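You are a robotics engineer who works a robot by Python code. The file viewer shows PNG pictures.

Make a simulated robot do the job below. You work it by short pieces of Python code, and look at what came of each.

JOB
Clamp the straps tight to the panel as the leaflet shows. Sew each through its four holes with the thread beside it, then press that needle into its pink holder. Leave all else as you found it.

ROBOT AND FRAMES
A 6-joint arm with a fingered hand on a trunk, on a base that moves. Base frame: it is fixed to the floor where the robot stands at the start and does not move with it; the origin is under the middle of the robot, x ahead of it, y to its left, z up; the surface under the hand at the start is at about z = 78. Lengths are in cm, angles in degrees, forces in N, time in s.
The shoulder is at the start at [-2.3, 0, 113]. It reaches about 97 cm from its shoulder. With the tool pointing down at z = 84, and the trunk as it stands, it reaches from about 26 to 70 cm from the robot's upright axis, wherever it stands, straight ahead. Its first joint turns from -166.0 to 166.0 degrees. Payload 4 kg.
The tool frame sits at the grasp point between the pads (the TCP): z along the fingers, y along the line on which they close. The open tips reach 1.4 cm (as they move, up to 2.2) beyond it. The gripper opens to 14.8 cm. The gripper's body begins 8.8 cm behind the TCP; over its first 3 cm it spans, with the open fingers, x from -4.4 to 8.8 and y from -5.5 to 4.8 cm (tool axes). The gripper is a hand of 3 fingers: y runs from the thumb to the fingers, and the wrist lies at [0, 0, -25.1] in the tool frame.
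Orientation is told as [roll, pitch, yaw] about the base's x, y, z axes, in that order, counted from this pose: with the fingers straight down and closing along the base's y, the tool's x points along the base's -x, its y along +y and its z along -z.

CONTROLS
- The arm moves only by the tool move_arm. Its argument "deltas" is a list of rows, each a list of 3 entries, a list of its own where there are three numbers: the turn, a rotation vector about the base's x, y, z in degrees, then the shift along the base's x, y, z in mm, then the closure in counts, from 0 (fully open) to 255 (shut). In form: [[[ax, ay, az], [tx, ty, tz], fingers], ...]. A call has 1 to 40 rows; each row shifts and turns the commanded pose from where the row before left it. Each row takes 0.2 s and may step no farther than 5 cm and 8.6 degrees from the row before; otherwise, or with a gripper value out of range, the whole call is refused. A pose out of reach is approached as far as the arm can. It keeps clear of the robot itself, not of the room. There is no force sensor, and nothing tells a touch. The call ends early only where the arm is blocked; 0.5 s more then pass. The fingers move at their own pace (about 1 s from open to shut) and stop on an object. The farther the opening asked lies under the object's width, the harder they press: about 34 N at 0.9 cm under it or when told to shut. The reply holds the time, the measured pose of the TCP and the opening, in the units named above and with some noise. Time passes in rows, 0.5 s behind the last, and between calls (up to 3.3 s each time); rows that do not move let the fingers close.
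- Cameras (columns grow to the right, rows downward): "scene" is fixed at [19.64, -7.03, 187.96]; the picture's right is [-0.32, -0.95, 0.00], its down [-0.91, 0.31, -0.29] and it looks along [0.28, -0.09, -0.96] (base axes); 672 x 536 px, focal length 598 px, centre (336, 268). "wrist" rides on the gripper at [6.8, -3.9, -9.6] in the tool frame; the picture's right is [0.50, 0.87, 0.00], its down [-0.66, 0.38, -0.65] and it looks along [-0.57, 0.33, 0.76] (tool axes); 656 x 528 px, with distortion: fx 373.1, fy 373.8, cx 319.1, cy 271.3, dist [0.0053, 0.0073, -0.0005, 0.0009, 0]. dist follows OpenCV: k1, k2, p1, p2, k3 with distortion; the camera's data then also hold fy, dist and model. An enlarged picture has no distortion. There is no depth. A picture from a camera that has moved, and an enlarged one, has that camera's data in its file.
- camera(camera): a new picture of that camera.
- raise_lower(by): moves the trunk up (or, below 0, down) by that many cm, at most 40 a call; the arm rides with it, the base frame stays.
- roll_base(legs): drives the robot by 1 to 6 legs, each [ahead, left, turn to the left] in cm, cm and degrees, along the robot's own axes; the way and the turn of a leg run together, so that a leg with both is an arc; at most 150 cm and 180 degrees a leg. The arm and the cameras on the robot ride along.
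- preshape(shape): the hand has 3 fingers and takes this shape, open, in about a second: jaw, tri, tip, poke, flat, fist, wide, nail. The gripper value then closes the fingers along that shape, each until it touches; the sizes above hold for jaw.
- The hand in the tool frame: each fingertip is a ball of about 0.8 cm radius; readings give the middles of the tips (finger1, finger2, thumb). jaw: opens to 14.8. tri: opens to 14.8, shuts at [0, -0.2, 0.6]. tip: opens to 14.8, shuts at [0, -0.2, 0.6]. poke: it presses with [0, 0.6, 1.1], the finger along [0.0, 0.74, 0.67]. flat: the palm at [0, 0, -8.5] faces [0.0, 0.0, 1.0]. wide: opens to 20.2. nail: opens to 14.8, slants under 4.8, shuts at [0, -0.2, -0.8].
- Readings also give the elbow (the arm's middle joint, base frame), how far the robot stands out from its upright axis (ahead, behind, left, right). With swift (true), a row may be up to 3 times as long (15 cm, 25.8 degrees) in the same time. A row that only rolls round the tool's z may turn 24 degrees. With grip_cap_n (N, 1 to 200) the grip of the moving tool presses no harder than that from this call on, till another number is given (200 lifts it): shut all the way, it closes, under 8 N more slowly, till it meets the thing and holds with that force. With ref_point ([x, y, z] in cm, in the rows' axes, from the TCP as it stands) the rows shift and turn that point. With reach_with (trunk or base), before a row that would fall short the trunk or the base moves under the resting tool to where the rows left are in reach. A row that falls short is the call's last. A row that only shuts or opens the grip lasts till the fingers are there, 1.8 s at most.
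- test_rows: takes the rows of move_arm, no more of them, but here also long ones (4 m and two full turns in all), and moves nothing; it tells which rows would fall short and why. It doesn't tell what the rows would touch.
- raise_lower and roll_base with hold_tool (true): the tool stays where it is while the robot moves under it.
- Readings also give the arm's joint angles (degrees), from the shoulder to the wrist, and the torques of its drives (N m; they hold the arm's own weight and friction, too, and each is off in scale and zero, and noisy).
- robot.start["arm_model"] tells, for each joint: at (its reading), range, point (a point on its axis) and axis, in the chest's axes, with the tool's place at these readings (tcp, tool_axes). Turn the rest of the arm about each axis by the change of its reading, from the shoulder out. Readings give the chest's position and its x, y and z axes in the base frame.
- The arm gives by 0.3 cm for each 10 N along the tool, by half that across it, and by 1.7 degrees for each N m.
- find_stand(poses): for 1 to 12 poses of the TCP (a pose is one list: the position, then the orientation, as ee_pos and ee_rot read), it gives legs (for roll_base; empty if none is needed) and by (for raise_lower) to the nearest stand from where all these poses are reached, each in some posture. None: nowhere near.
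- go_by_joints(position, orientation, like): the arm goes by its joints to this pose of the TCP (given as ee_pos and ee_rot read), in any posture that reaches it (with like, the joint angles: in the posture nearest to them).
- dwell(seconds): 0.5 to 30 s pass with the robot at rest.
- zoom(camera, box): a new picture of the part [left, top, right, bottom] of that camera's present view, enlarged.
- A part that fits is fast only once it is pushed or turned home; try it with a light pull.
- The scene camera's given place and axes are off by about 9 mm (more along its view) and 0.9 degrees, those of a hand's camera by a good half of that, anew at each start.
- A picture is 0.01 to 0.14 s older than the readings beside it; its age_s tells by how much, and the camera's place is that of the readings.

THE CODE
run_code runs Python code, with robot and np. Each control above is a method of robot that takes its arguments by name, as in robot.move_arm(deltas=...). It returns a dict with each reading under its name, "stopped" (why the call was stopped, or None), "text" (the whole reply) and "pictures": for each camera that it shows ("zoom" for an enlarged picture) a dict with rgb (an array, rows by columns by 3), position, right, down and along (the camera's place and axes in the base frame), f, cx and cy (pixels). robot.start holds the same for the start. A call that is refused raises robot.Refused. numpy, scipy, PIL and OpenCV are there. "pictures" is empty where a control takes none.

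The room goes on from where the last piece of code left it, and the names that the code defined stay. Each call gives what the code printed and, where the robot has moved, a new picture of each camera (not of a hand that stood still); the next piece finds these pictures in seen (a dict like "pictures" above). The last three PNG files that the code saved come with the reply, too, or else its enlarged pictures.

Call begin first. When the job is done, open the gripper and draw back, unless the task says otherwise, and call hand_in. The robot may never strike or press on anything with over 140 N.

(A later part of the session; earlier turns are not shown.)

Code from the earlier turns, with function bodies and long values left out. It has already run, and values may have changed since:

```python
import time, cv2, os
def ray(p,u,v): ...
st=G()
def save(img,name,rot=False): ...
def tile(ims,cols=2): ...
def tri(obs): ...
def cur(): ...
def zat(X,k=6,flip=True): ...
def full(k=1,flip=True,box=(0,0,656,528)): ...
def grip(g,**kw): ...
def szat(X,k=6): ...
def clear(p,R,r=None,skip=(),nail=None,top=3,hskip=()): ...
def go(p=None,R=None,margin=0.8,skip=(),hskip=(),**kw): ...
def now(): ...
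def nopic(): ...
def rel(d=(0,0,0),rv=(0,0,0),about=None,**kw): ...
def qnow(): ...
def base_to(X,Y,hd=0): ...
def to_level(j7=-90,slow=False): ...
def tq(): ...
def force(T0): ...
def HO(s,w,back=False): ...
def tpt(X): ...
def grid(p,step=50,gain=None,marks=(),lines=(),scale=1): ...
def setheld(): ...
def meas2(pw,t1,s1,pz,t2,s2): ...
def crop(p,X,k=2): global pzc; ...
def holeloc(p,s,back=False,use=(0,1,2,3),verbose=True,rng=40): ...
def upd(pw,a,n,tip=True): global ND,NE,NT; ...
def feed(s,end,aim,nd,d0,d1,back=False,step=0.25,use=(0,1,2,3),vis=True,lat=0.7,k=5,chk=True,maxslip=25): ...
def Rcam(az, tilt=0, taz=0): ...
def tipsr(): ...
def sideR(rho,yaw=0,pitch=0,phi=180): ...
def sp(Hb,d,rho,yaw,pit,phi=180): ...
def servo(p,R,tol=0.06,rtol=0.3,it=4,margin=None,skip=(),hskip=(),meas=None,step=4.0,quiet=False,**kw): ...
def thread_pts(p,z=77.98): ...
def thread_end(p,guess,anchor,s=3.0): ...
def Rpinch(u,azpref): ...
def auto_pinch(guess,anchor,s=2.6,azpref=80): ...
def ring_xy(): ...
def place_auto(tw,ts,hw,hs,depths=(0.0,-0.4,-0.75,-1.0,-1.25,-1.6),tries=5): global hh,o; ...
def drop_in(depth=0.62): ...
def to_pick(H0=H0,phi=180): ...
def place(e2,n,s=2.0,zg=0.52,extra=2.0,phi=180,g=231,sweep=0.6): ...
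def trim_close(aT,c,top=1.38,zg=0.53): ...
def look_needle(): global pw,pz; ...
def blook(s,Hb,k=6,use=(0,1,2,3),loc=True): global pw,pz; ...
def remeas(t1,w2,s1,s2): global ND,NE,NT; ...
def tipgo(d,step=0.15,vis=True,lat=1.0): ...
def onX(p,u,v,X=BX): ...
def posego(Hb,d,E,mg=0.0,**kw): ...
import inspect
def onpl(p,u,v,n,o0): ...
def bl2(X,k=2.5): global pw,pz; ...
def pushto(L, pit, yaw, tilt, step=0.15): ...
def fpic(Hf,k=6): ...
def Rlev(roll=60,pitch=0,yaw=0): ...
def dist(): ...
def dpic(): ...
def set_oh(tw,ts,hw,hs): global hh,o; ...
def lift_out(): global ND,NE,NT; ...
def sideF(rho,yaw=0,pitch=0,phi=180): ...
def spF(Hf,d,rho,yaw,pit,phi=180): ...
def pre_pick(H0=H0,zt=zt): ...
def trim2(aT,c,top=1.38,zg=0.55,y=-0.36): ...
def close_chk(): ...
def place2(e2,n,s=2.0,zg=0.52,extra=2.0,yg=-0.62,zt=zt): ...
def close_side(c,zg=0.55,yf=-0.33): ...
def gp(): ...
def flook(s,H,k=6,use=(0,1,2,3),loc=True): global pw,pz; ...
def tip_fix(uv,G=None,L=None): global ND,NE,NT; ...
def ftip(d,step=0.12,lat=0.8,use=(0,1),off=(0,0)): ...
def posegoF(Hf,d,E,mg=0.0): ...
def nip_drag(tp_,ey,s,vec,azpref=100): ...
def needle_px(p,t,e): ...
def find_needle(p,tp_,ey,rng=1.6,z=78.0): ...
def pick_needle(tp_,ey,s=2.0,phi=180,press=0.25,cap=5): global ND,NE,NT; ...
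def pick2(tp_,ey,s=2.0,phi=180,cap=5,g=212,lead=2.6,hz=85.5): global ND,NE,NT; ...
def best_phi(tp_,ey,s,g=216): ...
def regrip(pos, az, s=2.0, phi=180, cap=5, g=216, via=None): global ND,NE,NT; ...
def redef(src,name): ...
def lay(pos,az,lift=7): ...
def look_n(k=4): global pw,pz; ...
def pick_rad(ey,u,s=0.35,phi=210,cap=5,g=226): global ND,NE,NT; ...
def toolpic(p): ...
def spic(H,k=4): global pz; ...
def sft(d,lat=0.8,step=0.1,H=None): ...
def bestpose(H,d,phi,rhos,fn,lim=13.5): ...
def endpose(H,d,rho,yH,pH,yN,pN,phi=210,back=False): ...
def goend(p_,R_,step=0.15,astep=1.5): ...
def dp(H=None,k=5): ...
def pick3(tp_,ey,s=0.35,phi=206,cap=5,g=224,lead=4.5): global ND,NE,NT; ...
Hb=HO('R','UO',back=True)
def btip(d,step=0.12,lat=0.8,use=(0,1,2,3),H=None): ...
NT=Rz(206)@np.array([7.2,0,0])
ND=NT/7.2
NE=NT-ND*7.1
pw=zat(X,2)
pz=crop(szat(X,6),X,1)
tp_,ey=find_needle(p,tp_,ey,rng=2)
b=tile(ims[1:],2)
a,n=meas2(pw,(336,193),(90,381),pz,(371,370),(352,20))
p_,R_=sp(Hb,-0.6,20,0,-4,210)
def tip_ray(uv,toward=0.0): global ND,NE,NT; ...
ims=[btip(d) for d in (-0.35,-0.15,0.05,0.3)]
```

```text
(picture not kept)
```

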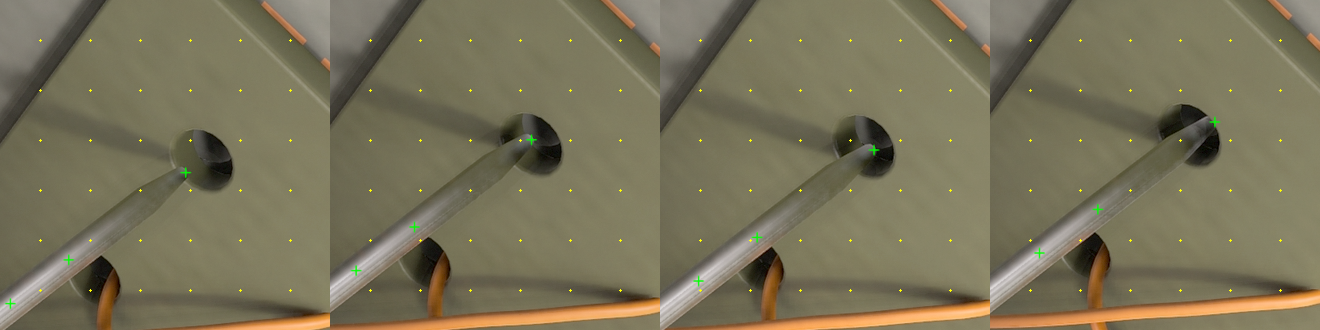

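```python
feed.off=feed.off+[0,0.03,0.03]; ims=[btip(d) for d in (0.45,0.7)]; nopic(); save(tile(ims,4),'a.png')
```

```text
d 0.45 [-0.42  0.04 -0.02] [-0.03 -0.1   0.03] ([0.85, 0.54, 0.94], [-0.79, -0.78, -0.79])
d 0.7 [-0.74  0.06  0.01] [ 0.01 -0.16  0.02] ([0.85, 0.54, 0.94], [-0.79, -0.78, -0.79])
at 8209 s; pictures: scene, wrist, z.png, a.png
```

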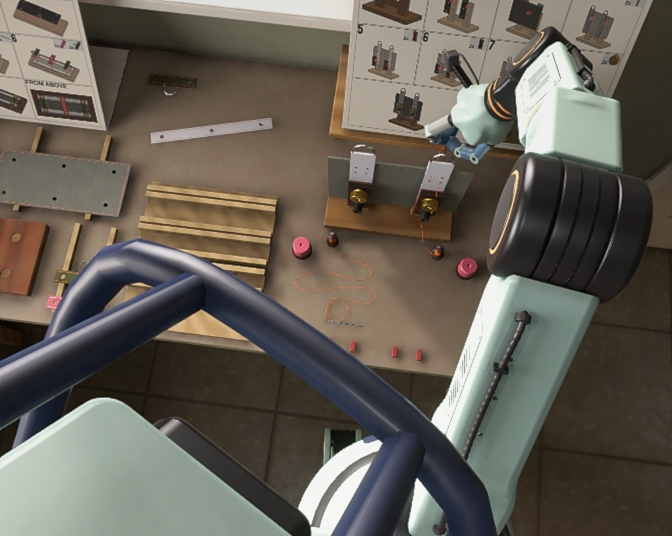

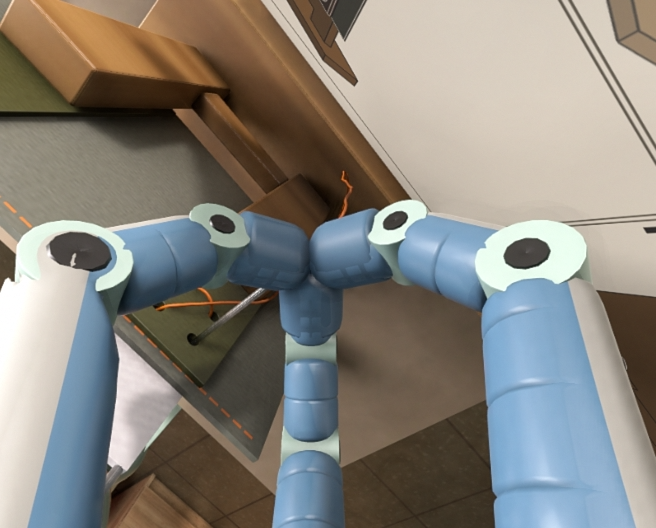

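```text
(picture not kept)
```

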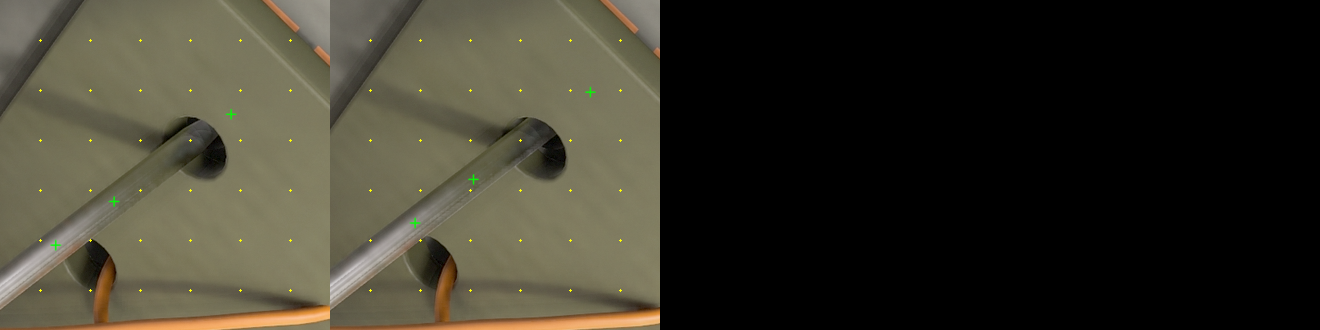

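```python
ims=[btip(d) for d in (1.1,1.5)]; feed.off=np.array([0.02,-0.17,0.04]); T0=tq()
def ep(d,rho,yH,pH,yN=None,pN=None,H=None,back=True,mg=-0.05):
    H=Hb if H is None else H; p_,R_=endpose(H,d,rho,yH,pH,yH if yN is None else yN,pH if pN is None else pN,back=back); c=clear(p_,R_,r=0.75,top=1,hskip=('held',))[0]; assert c[0]>mg,c; assert np.linalg.norm(p_-st.tp)<2.5
    goend(p_,R_); return grid(zat(H,3),gain=1.5)[100:430,160:490]
for a_ in ((2.3,22,3,1),(3.1,25,6,5),(3.9,28,8,8),(4.4,30,13,12,9,8)): ims.append(ep(*a_))
print(force(T0).round(1)); nopic(); save(tile(ims,3),'a.png'); save(fpic(HO('R','UO')+[-1.5,0,0]),'b.png')
```

```text
d 1.1 [-1.03 -0.08 -0.12] [-0.04 -0.12  0.04] ([0.85, 0.54, 0.94], [-0.79, -0.78, -0.79])
d 1.5 [-1.75 -0.1  -0.07] [ 0.02 -0.1   0.  ] ([0.85, 0.54, 0.94], [-0.79, -0.78, -0.79])
[ 0.06  0.02 -0.03] (0.7, 'PJ', 'f21') ([0.85, 0.54, 0.94], [-0.79, -0.78, -0.79])
[-0.1   0.02  0.03] (0.12, 'PJ', 'f21') ([0.85, 0.54, 0.94], [-0.79, -0.78, -0.79])
Traceback (most recent call last):
  File "code639", line 5, in <module>
    for a_ in ((2.3,22,3,1),(3.1,25,6,5),(3.9,28,8,8),(4.4,30,13,12,9,8)): ims.append(ep(*a_))
                                                                                      ~~^^^^^
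  File "code639", line 3, in ep
    H=Hb if H is None else H; p_,R_=endpose(H,d,rho,yH,pH,yH if yN is None else yN,pH if pN is None else pN,back=back); c=clear(p_,R_,r=0.75,top=1,hskip=('held',))[0]; assert c[0]>mg,c; assert np.linalg.norm(p_-st.tp)<2.5
                                                                                                                                                                               ^^^^^^^
AssertionError: (-0.22, 'PJ', 'f21')
at 8222 s; pictures: scene, wrist, 11506_zoom.png, 11511_zoom.png, 11516_zoom.png
```

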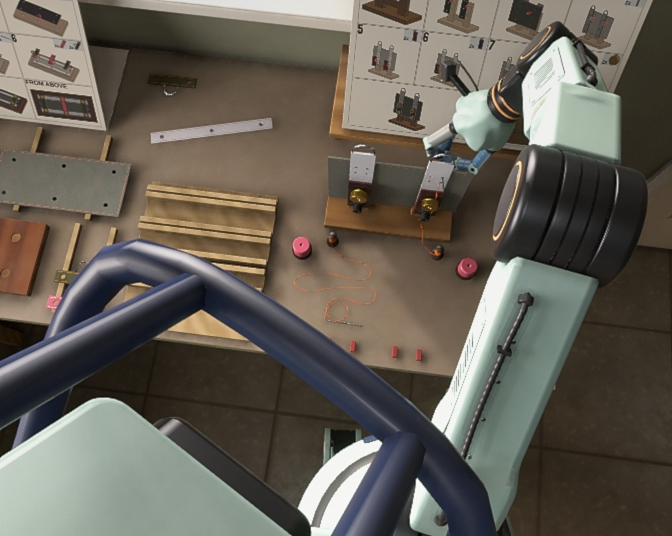

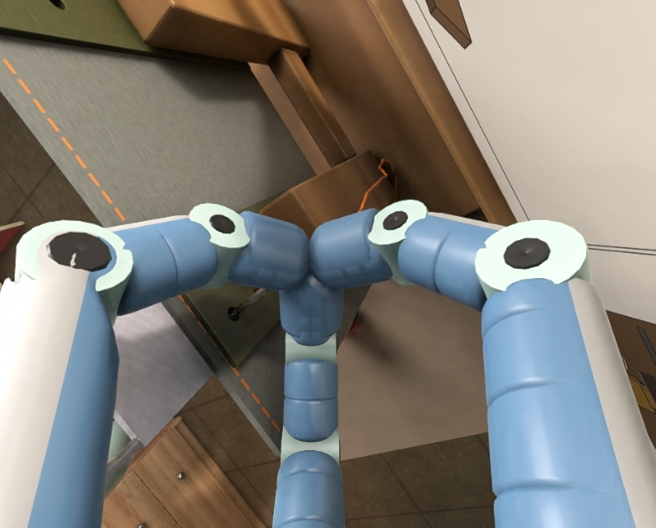

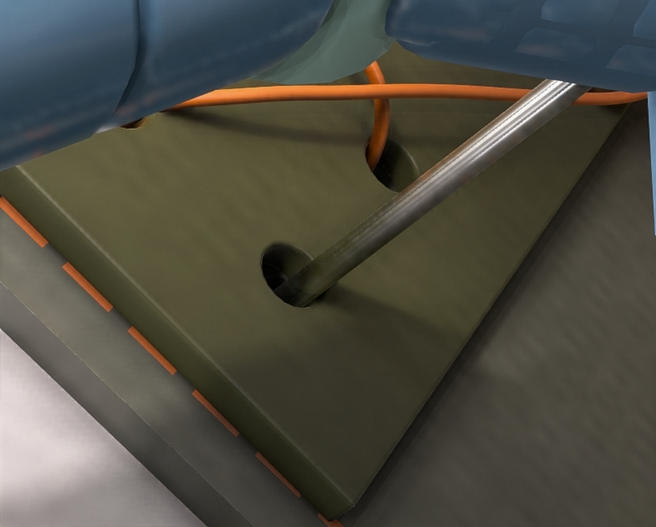

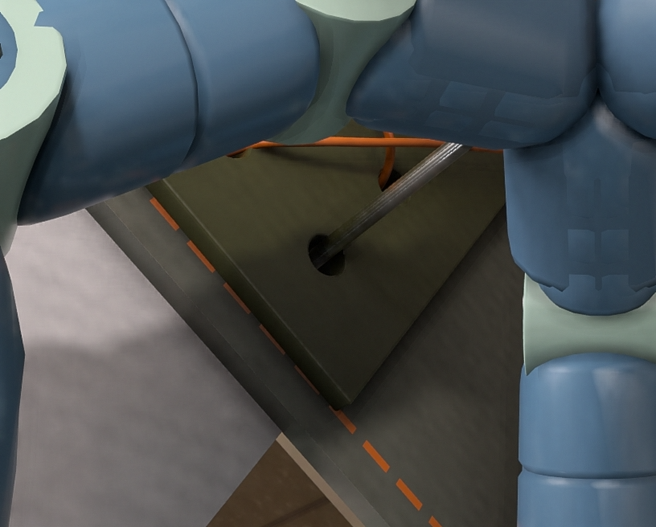

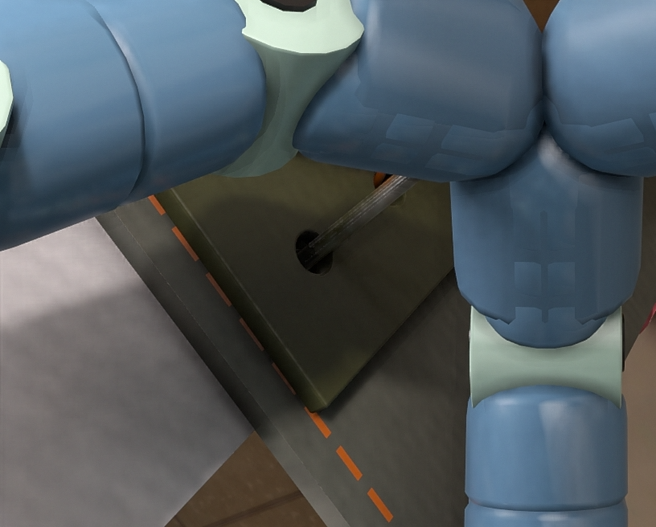

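```python
def nclip(yH,pH,lim=12.5):
    k=min(1,lim/max(np.hypot(yH,pH),1e-6)); return yH*k,pH*k
def push_on(H,ds,E,back,phi=210,want=0.3,mg=-0.05):
    ims=[]
    for d in ds:
        best=None
        for rho in E[0]+np.array([-10,-5,0,5,10]):
            for yH in E[1]+np.array([-6,-3,0,3,6]):
                for pH in E[2]+np.array([-3,0,3,6]):
                    p_,R_=endpose(H,d,rho,yH,pH,*nclip(yH,pH),phi=phi,back=back); c=clear(p_,R_,r=0.75,top=1,hskip=('held',))[0]
                    sc=min(c[0],want+0.4*(5.2-d))-0.012*max(np.hypot(yH,pH)-12.5,0)-0.002*(abs(rho-E[0])+abs(yH-E[1])+abs(pH-E[2]))
                    if best is None or sc>best[0]: best=(sc,c,(rho,yH,pH),p_,R_)
        print(d,best[1],best[2])
        if best[1][0]<mg: print('too tight'); break
        assert np.linalg.norm(best[3]-st.tp)<2.5
        E=best[2]; goend(best[3],best[4]); ims.append(cv2.resize(grid(zat(H,2),gain=1.5),None,fx=0.5,fy=0.5))
    return E,ims
E,ims=push_on(Hb,(3.5,4.0,4.4,4.75,5.05),(25,6,5),True); print(force(T0).round(1)); nopic(); save(tile(ims,3),'a.png'); save(fpic(HO('R','UO')+[-1.5,0,0]),'b.png')
```

```text
3.5 (0.87, 'PJ', 'f21') (np.int64(15), np.int64(12), np.int64(11))
[ 0.06 -0.02 -0.15] (0.86, 'PJ', 'f21') ([0.85, 0.54, 0.94], [-0.79, -0.78, -0.79])
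4.0 (0.8, 'PJ', 'f21') (np.int64(15), np.int64(15), np.int64(14))
[-0.12 -0.03  0.14] (0.72, 'GR', 'th2') ([0.85, 0.54, 0.94], [-0.79, -0.78, -0.79])
4.4 (0.63, 'GR', 'f2tip') (np.int64(20), np.int64(18), np.int64(17))
[ 0.11  0.05 -0.01] (0.72, 'GR', 'f2tip') ([0.85, 0.54, 0.94], [-0.79, -0.78, -0.79])
4.75 (0.39, 'GR', 'f2tip') (np.int64(25), np.int64(21), np.int64(20))
[ 0.11 -0.05 -0.02] (0.49, 'GR', 'f2tip') ([0.85, 0.54, 0.94], [-0.79, -0.78, -0.79])
5.05 (0.12, 'GR', 'thtip') (np.int64(25), np.int64(21), np.int64(20))
[-0.07  0.06  0.04] (0.05, 'GR', 'f2tip') ([0.85, 0.54, 0.94], [-0.79, -0.78, -0.79])
[ 6.7 -0.4 -9.2]
at 8240 s; pictures: scene, wrist, z.png, a.png, b.png
```

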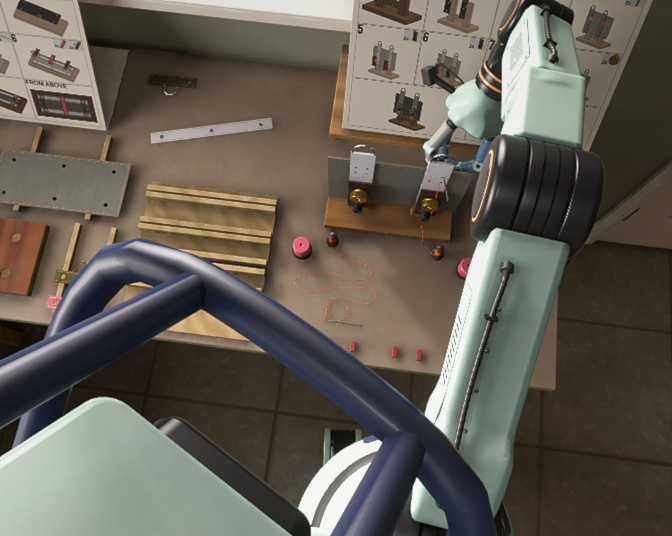

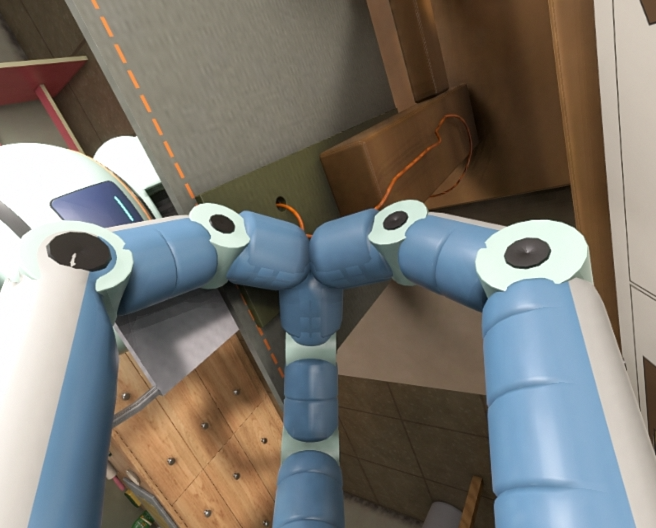

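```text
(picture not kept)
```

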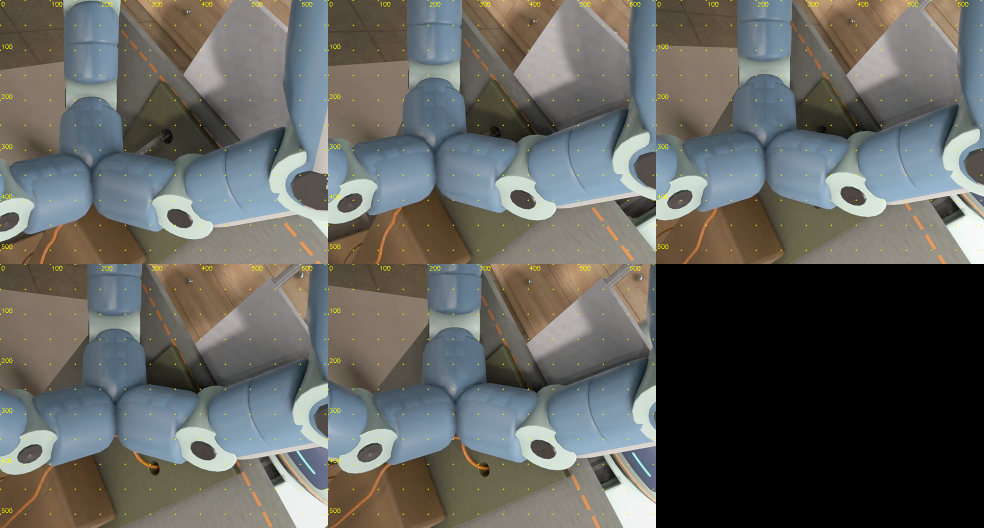

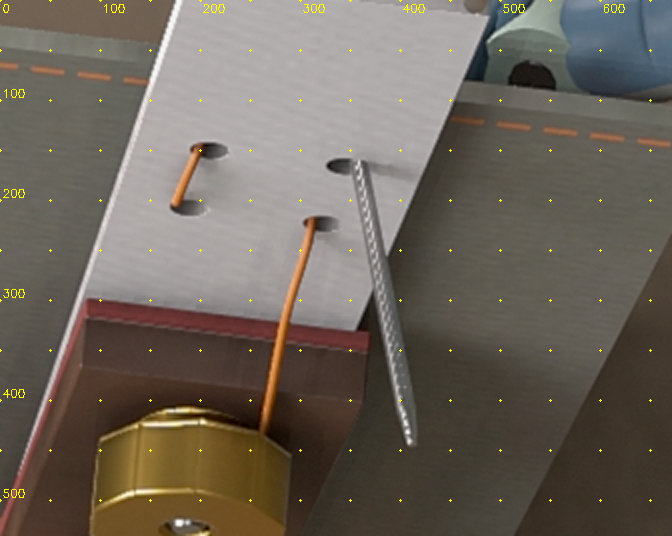

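```python
Hf=HO('R','UO'); grip(242,grip_cap_n=3); robot.dwell(seconds=0.7); st.held=None; ims=[fpic(Hf+[-1.5,0,0])]
rel([0.5,0,0],step=0.25); grip(228); rel(-st.tR[:,2]*2.0+[0.5,0,0],step=0.5); now(); ims.append(fpic(Hf+[-1.5,0,-1])); ims.append(grid(zat(Hb,2),gain=1.5)); nopic(); save(tile(ims,2),'a.png')
```

```text
at 8249 s; pictures: scene, wrist, z.png, a.png
```

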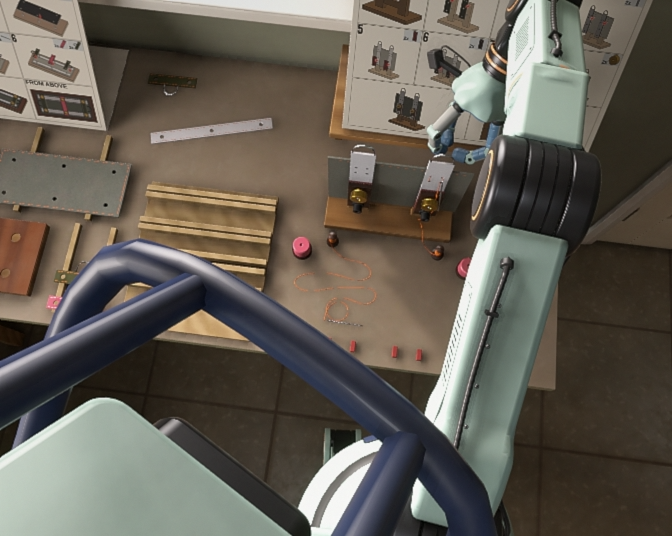

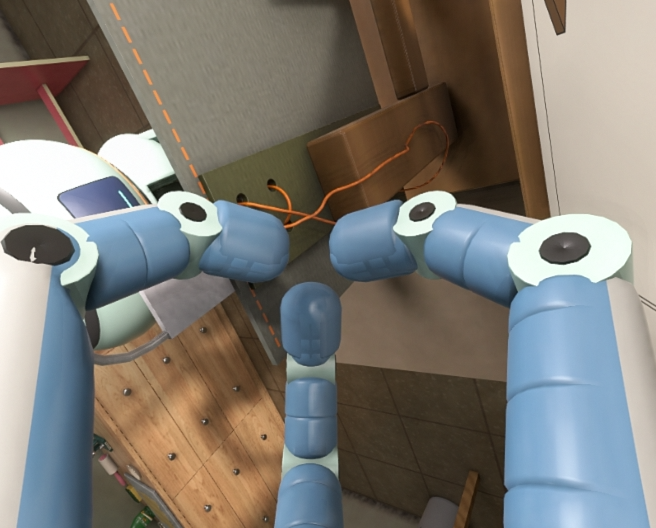

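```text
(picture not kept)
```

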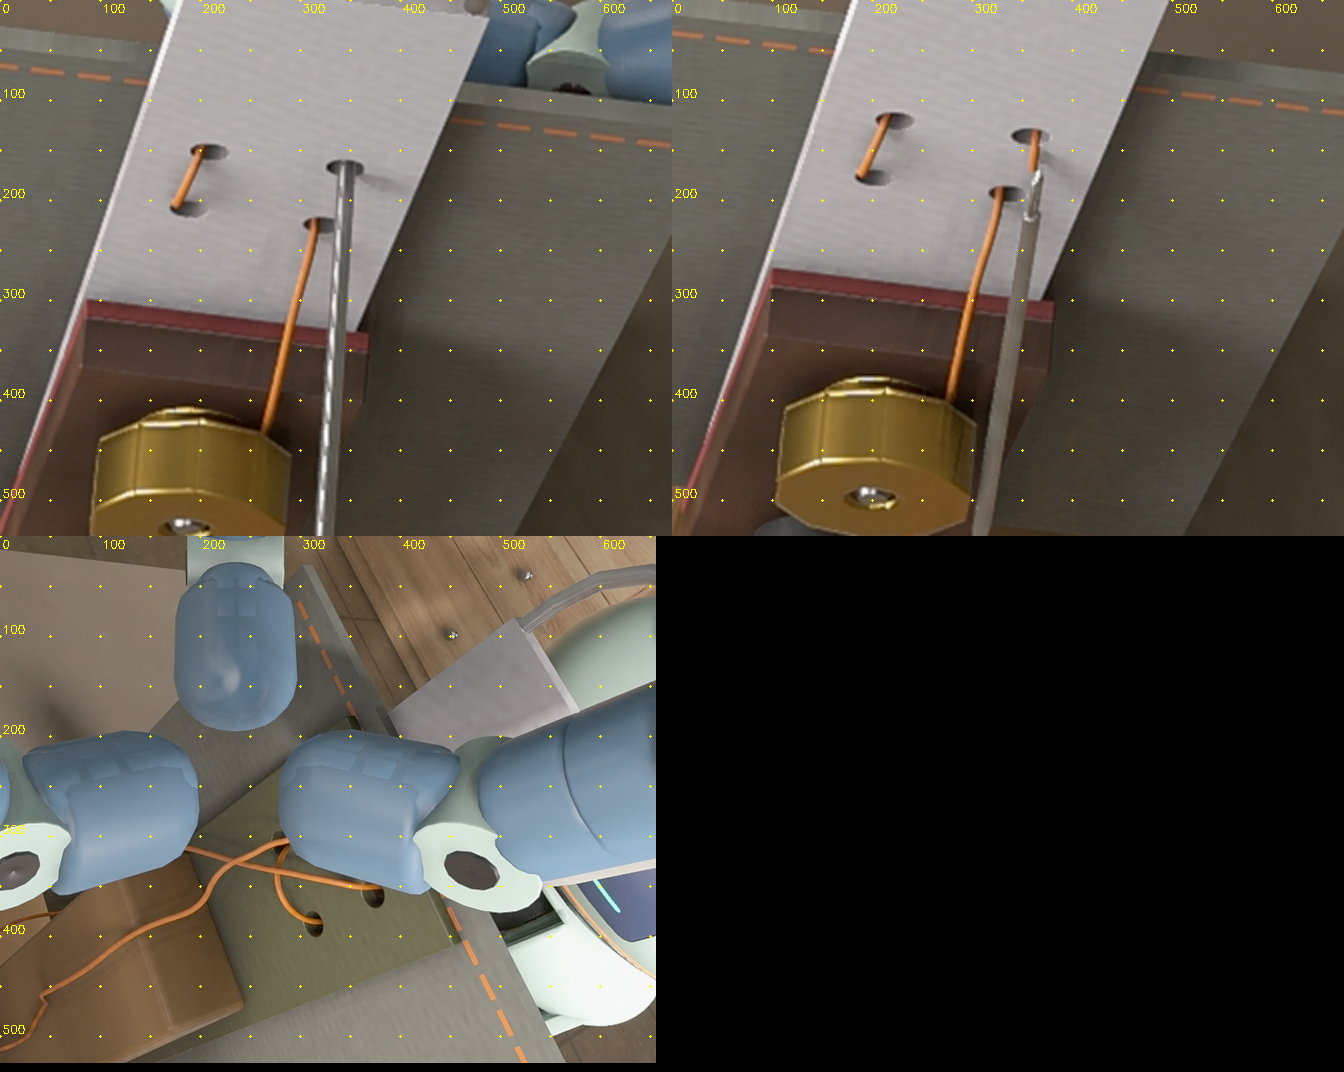

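```python
def out_to_front(y=-10):
    p0=cur()[0]; go([68.8,p0[1],104],Rcam(60,10,0),margin=0.0,quiet=True,step=1.5); go([67.5,p0[1],110.5],Rcam(60,5,0),margin=0.1,quiet=True,step=2); go([54,y,110],Rcam(90,5,180),quiet=True)
out_to_front(-11); base_to(-8,-10.5); now(); to_level(0); grip(224,grip_cap_n=5); Rl=Rlev(60,3)
go([57,Hf[1],100.5],Rl,quiet=True,step=3); servo([60.3,Hf[1],99.0],Rl,it=1,step=1.5,margin=0.3)
X=Hf+[-0.5,0,-1.5]; pw=holeloc(zat(X,3),'R',False,use=(0,1,2,3)); pz=crop(szat(X,6),X,3); nopic(); save(tile([grid(pw,gain=1.2,marks=[Hf,HO('R','LO')]),grid(pz,gain=1.2,marks=[Hf])]),'a.png')
```

```text
base [-9.2  -9.81  0.  ] 2.2799999999999976 None
t 8264.8 W [ 37.27  -8.21 109.  ] [  17.9    4.7 -101.7] w 1.57 J [0, 5, 119, 0, 32, 14]
t 8267.6 W [ 48.98  -8.19 108.1 ] [ 87.4   0.3 -88.1] w 1.57 J [0, 32, 135, 0, -80, 0]
servo 1 at [ 60.28 -10.22  98.96] err [0.02 0.05 0.04] [ 0.08 -0.15 -0.02] w 1.82
holeloc [-0.01   0.048  0.121] score 0.093 (6, -5)
at 8274 s; pictures: scene, wrist, z.png, a.png
```

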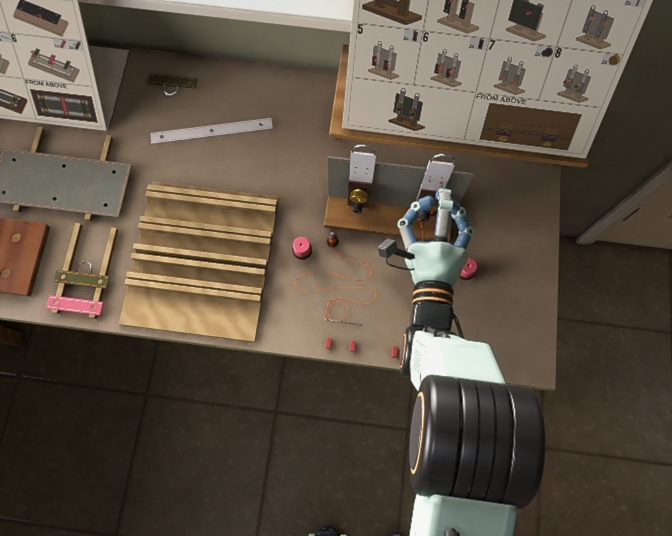

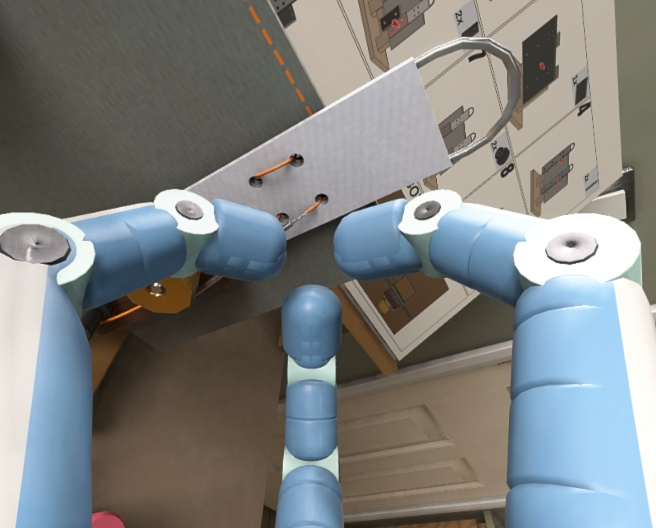

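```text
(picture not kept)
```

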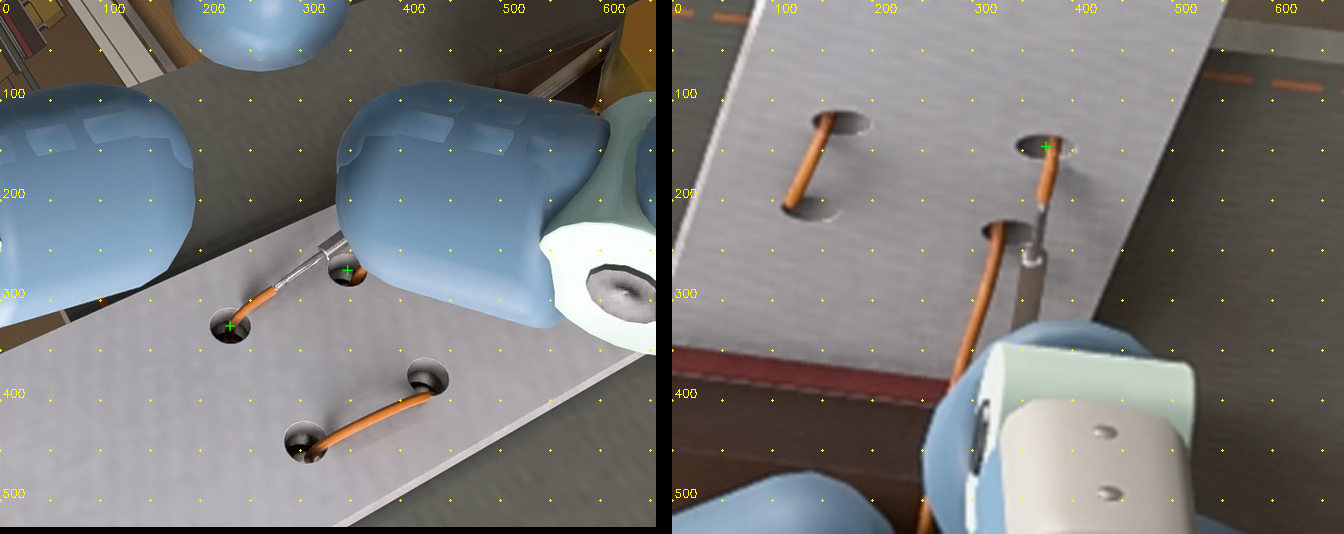

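```python
E1,e=tri([(pw,276,289),(pz,371,204)]); E2,e2=tri([(pw,323,251),(pz,360,260)]); print(E1.round(2),e,E2.round(2),e2); off=pw['tp']-st.tp
def face_pinch(E1,off,s=0.2,Rl=Rlev(60,2),cap=5):
    assert abs(E1[0]-63.2)<0.6
    grip(230); servo(np.array([62.6,E1[1],E1[2]-s])-off,Rl,it=2,step=0.5,quiet=True); T0=tq(); servo(np.array([63.5,E1[1],E1[2]-s])-off,Rl,it=1,step=0.2); print(force(T0).round(1),tipsr())
    a0=grid(zat(E1,4),gain=1.2); grip(255,grip_cap_n=cap); robot.dwell(seconds=0.6); now(); print(tipsr(),st.tp.round(2))
    rel([-2.5,0,0.3],step=0.25); now(); print(tipsr()); return [a0,grid(zat(st.tp+[0,0,-2],1.6),gain=1.2),grid(szat(st.tp+[0,0,-2],6),gain=1.2)]
ims=face_pinch(E1,off); nopic(); save(tile(ims,2),'a.png')
```

```text
[ 63.43 -10.28  98.6 ] [0.019, 0.019] [ 63.22 -10.35  97.84] [0.006, 0.006]
servo 1 at [ 63.43 -10.2   98.32] err [ 0.08 -0.14 -0.05] [ 0.01 -0.12  0.01] w 1.42
[-1.7  0.2  1. ] ([1.61, 1.43, 1.5], [-0.81, -0.81, -0.8])
([0.59, 0.65, 0.72], [-0.72, -0.7, -0.81]) [ 63.35 -10.21  98.4 ]
([0.59, 0.65, 0.72], [-0.72, -0.7, -0.81])
at 8291 s; pictures: scene, wrist, z.png, a.png
```

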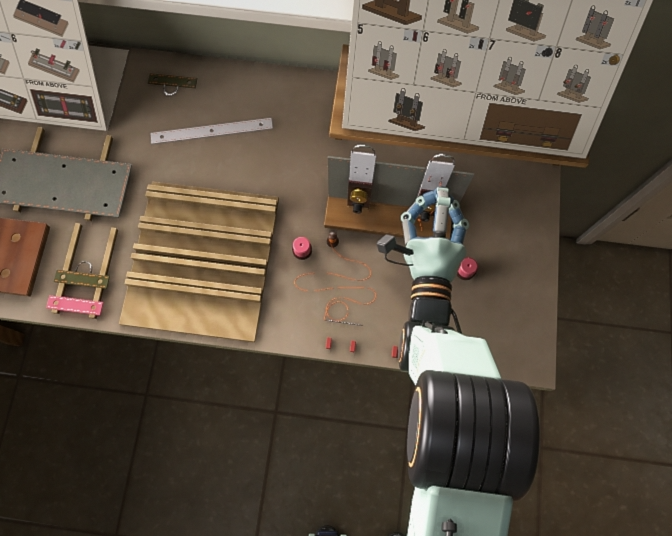

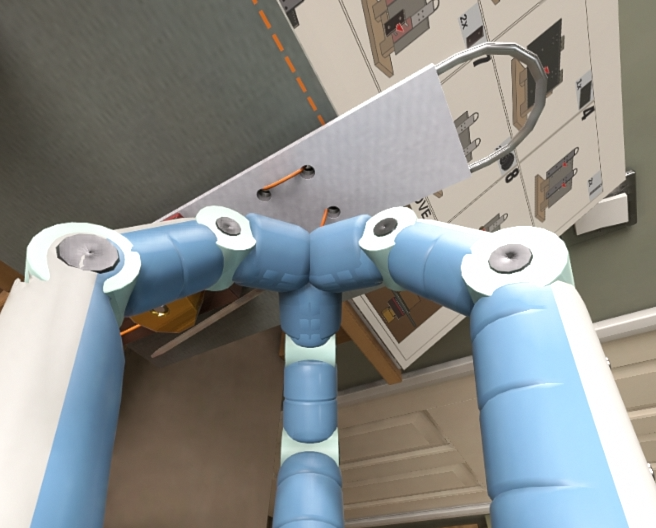

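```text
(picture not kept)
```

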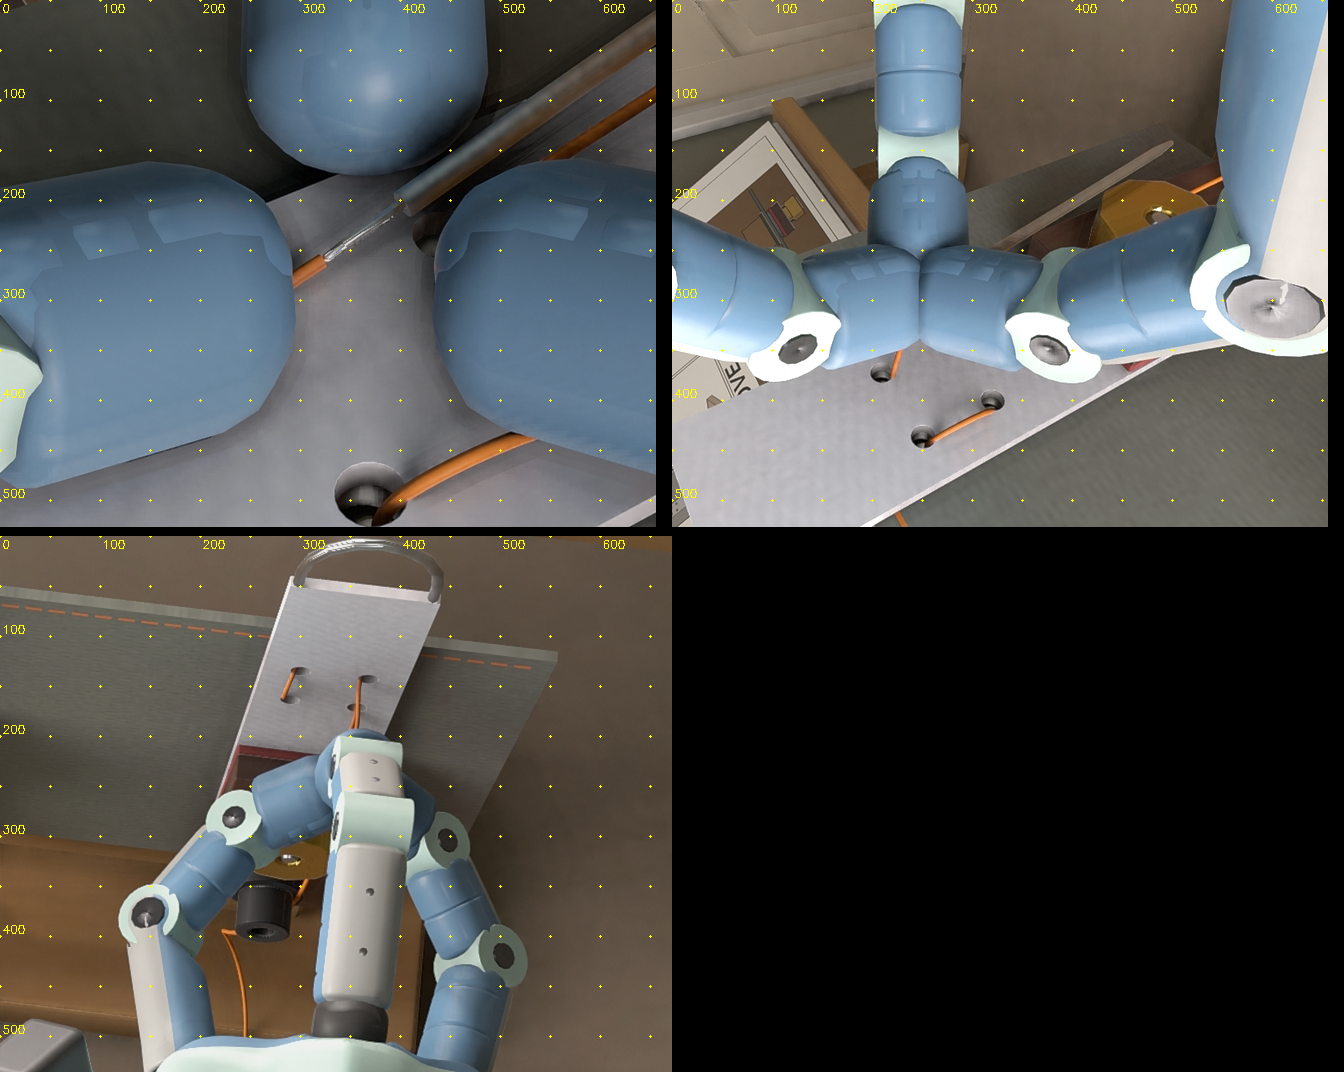

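```python
def dp2(H):
    now(); print('drawn %.1f'%np.linalg.norm(st.tp-H),tipsr()); s_=grid(szat(np.array([59,H[1]+1,91]),4),gain=1.25)[:,170:500]; w_=grid(zat(tpt([-3.5,-2,-1]),2),gain=1.3)[100:430,160:490]; return np.vstack([s_,w_])
go([54,-9.5,100],Rl,quiet=True,step=0.7); go([45,-6,108],Rl,quiet=True,step=1.0); ims=[dp2(Hf)]
for P in ([44,-2,119],[44,-1,123],[44,-0.5,125.2]): go(P,Rl,quiet=True,step=0.7); ims.append(dp2(Hf))
nopic(); save(tile(ims,4),'a.png')
```

```text
drawn 20.9 ([0.59, 0.65, 0.72], [-0.72, -0.7, -0.81])
drawn 29.0 ([0.59, 0.65, 0.72], [-0.72, -0.7, -0.81])
drawn 32.2 ([0.59, 0.65, 0.72], [-0.72, -0.7, -0.81])
drawn 33.9 ([0.59, 0.65, 0.72], [-0.72, -0.7, -0.81])
at 8311 s; pictures: scene, wrist, z.png, a.png
```

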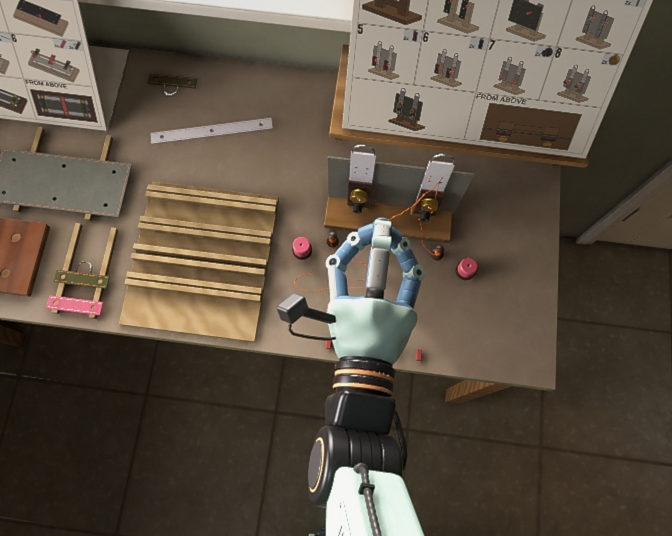

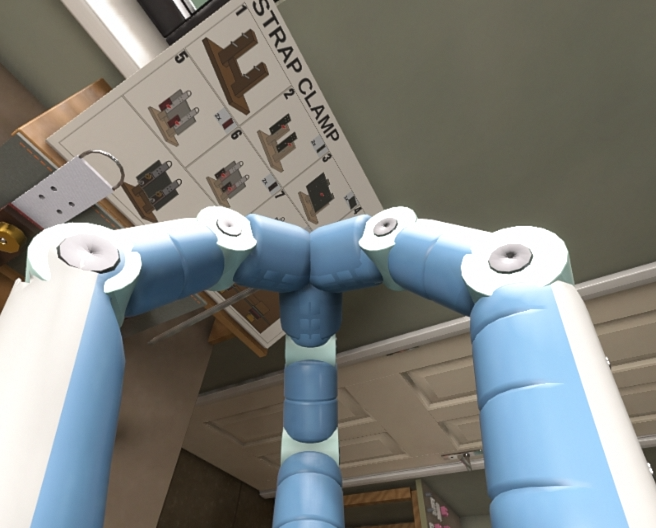

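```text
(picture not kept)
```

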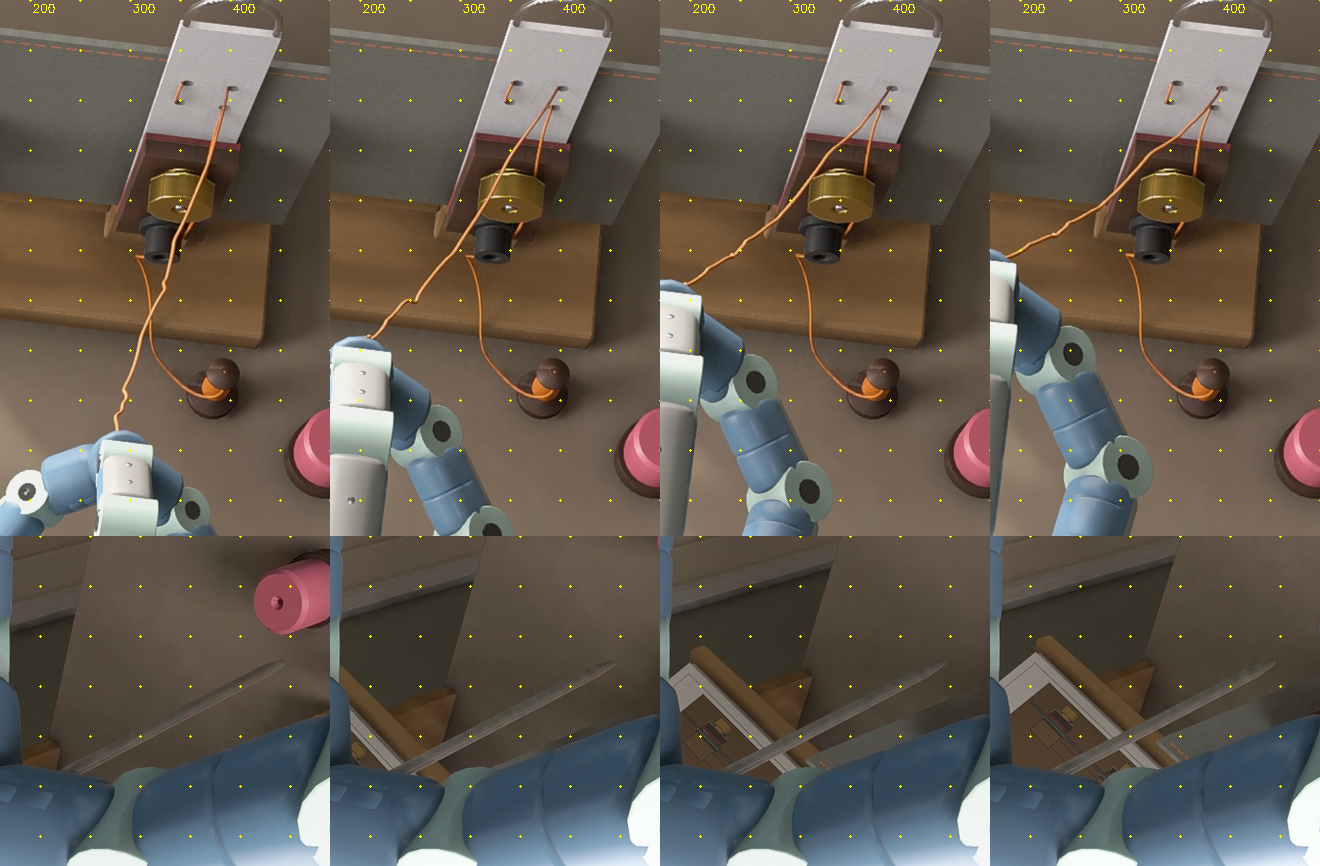

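```python
ims=[]
for P in ([44,0,127],[44,0.4,128.6],[44,0.7,130],[44,1,131.3]): go(P,Rl,quiet=True,step=0.4); ims.append(dp2(Hf))
nopic(); save(tile(ims,4),'a.png')
```

```text
drawn 35.6 ([0.59, 0.65, 0.72], [-0.72, -0.7, -0.81])
drawn 36.7 ([0.59, 0.65, 0.72], [-0.72, -0.7, -0.81])
drawn 38.1 ([0.59, 0.65, 0.72], [-0.72, -0.7, -0.81])
drawn 39.4 ([0.59, 0.65, 0.72], [-0.72, -0.7, -0.81])
at 8324 s; pictures: scene, wrist, z.png, a.png
```

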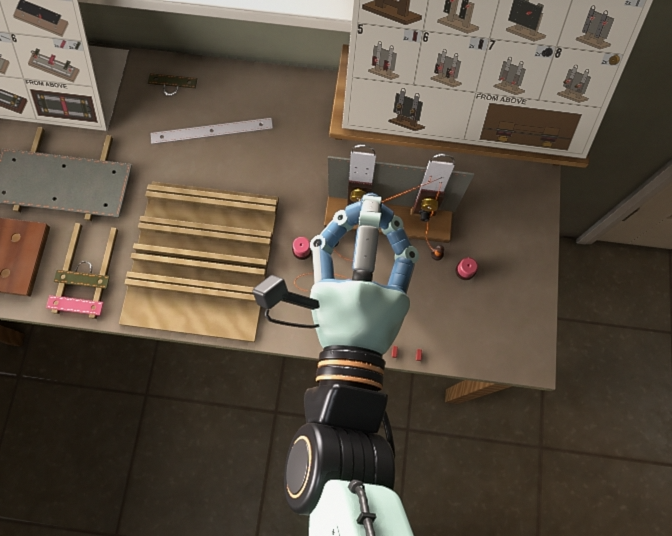

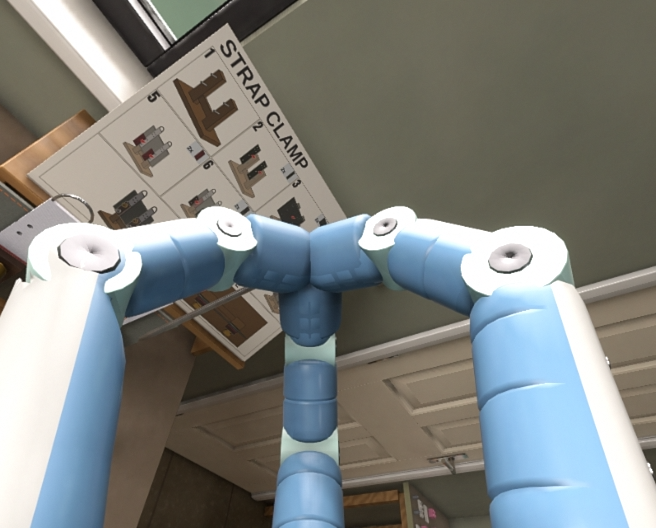

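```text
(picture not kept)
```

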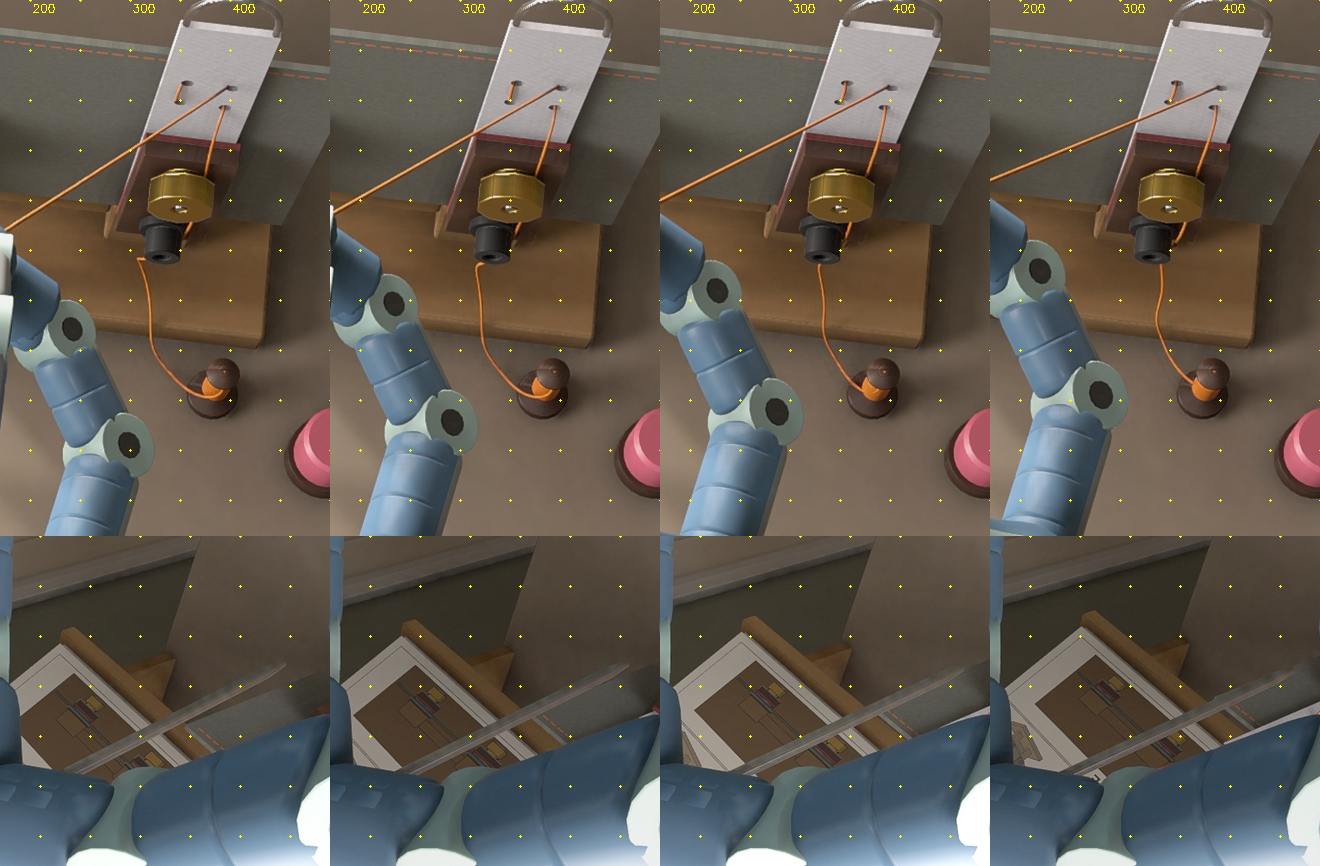

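```python
import datetime, inspect
now(); print(st.tp, st.last['joint angles'])
go([46,-6,118],Rlev(60,3),step=1.5,quiet=True)
go([47,-15,102],Rlev(60,3),step=1.5,quiet=True); robot.dwell(seconds=1); now(); print(st.tp,st.last['joint angles'])
X=st.tp+[0,0,-3]
pw=full(); pz=szat(X,4); nopic(); save(tile([grid(pw,gain=1.3),grid(pz,gain=1.3)]),'a.png')
```

```text
[ 43.928   1.036 131.545] [-19.6, -6.4, 0.0, 133.0, 32.2, -43.9, 34.7]
[ 47.111 -14.937 102.154] [10.5, 41.8, 0.0, 134.7, -8.4, -88.8, 60.6]
at 8336 s; pictures: scene, wrist, z.png, a.png
```

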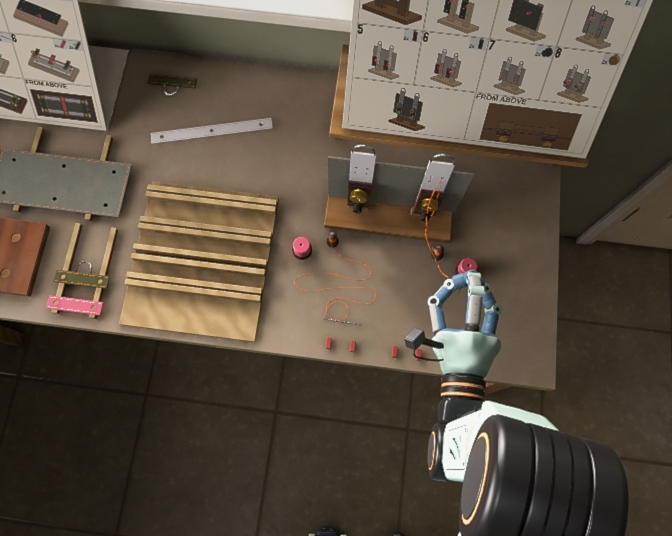

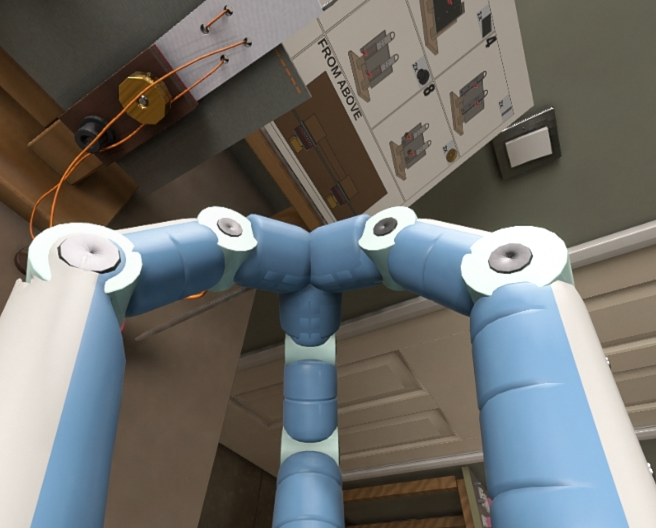

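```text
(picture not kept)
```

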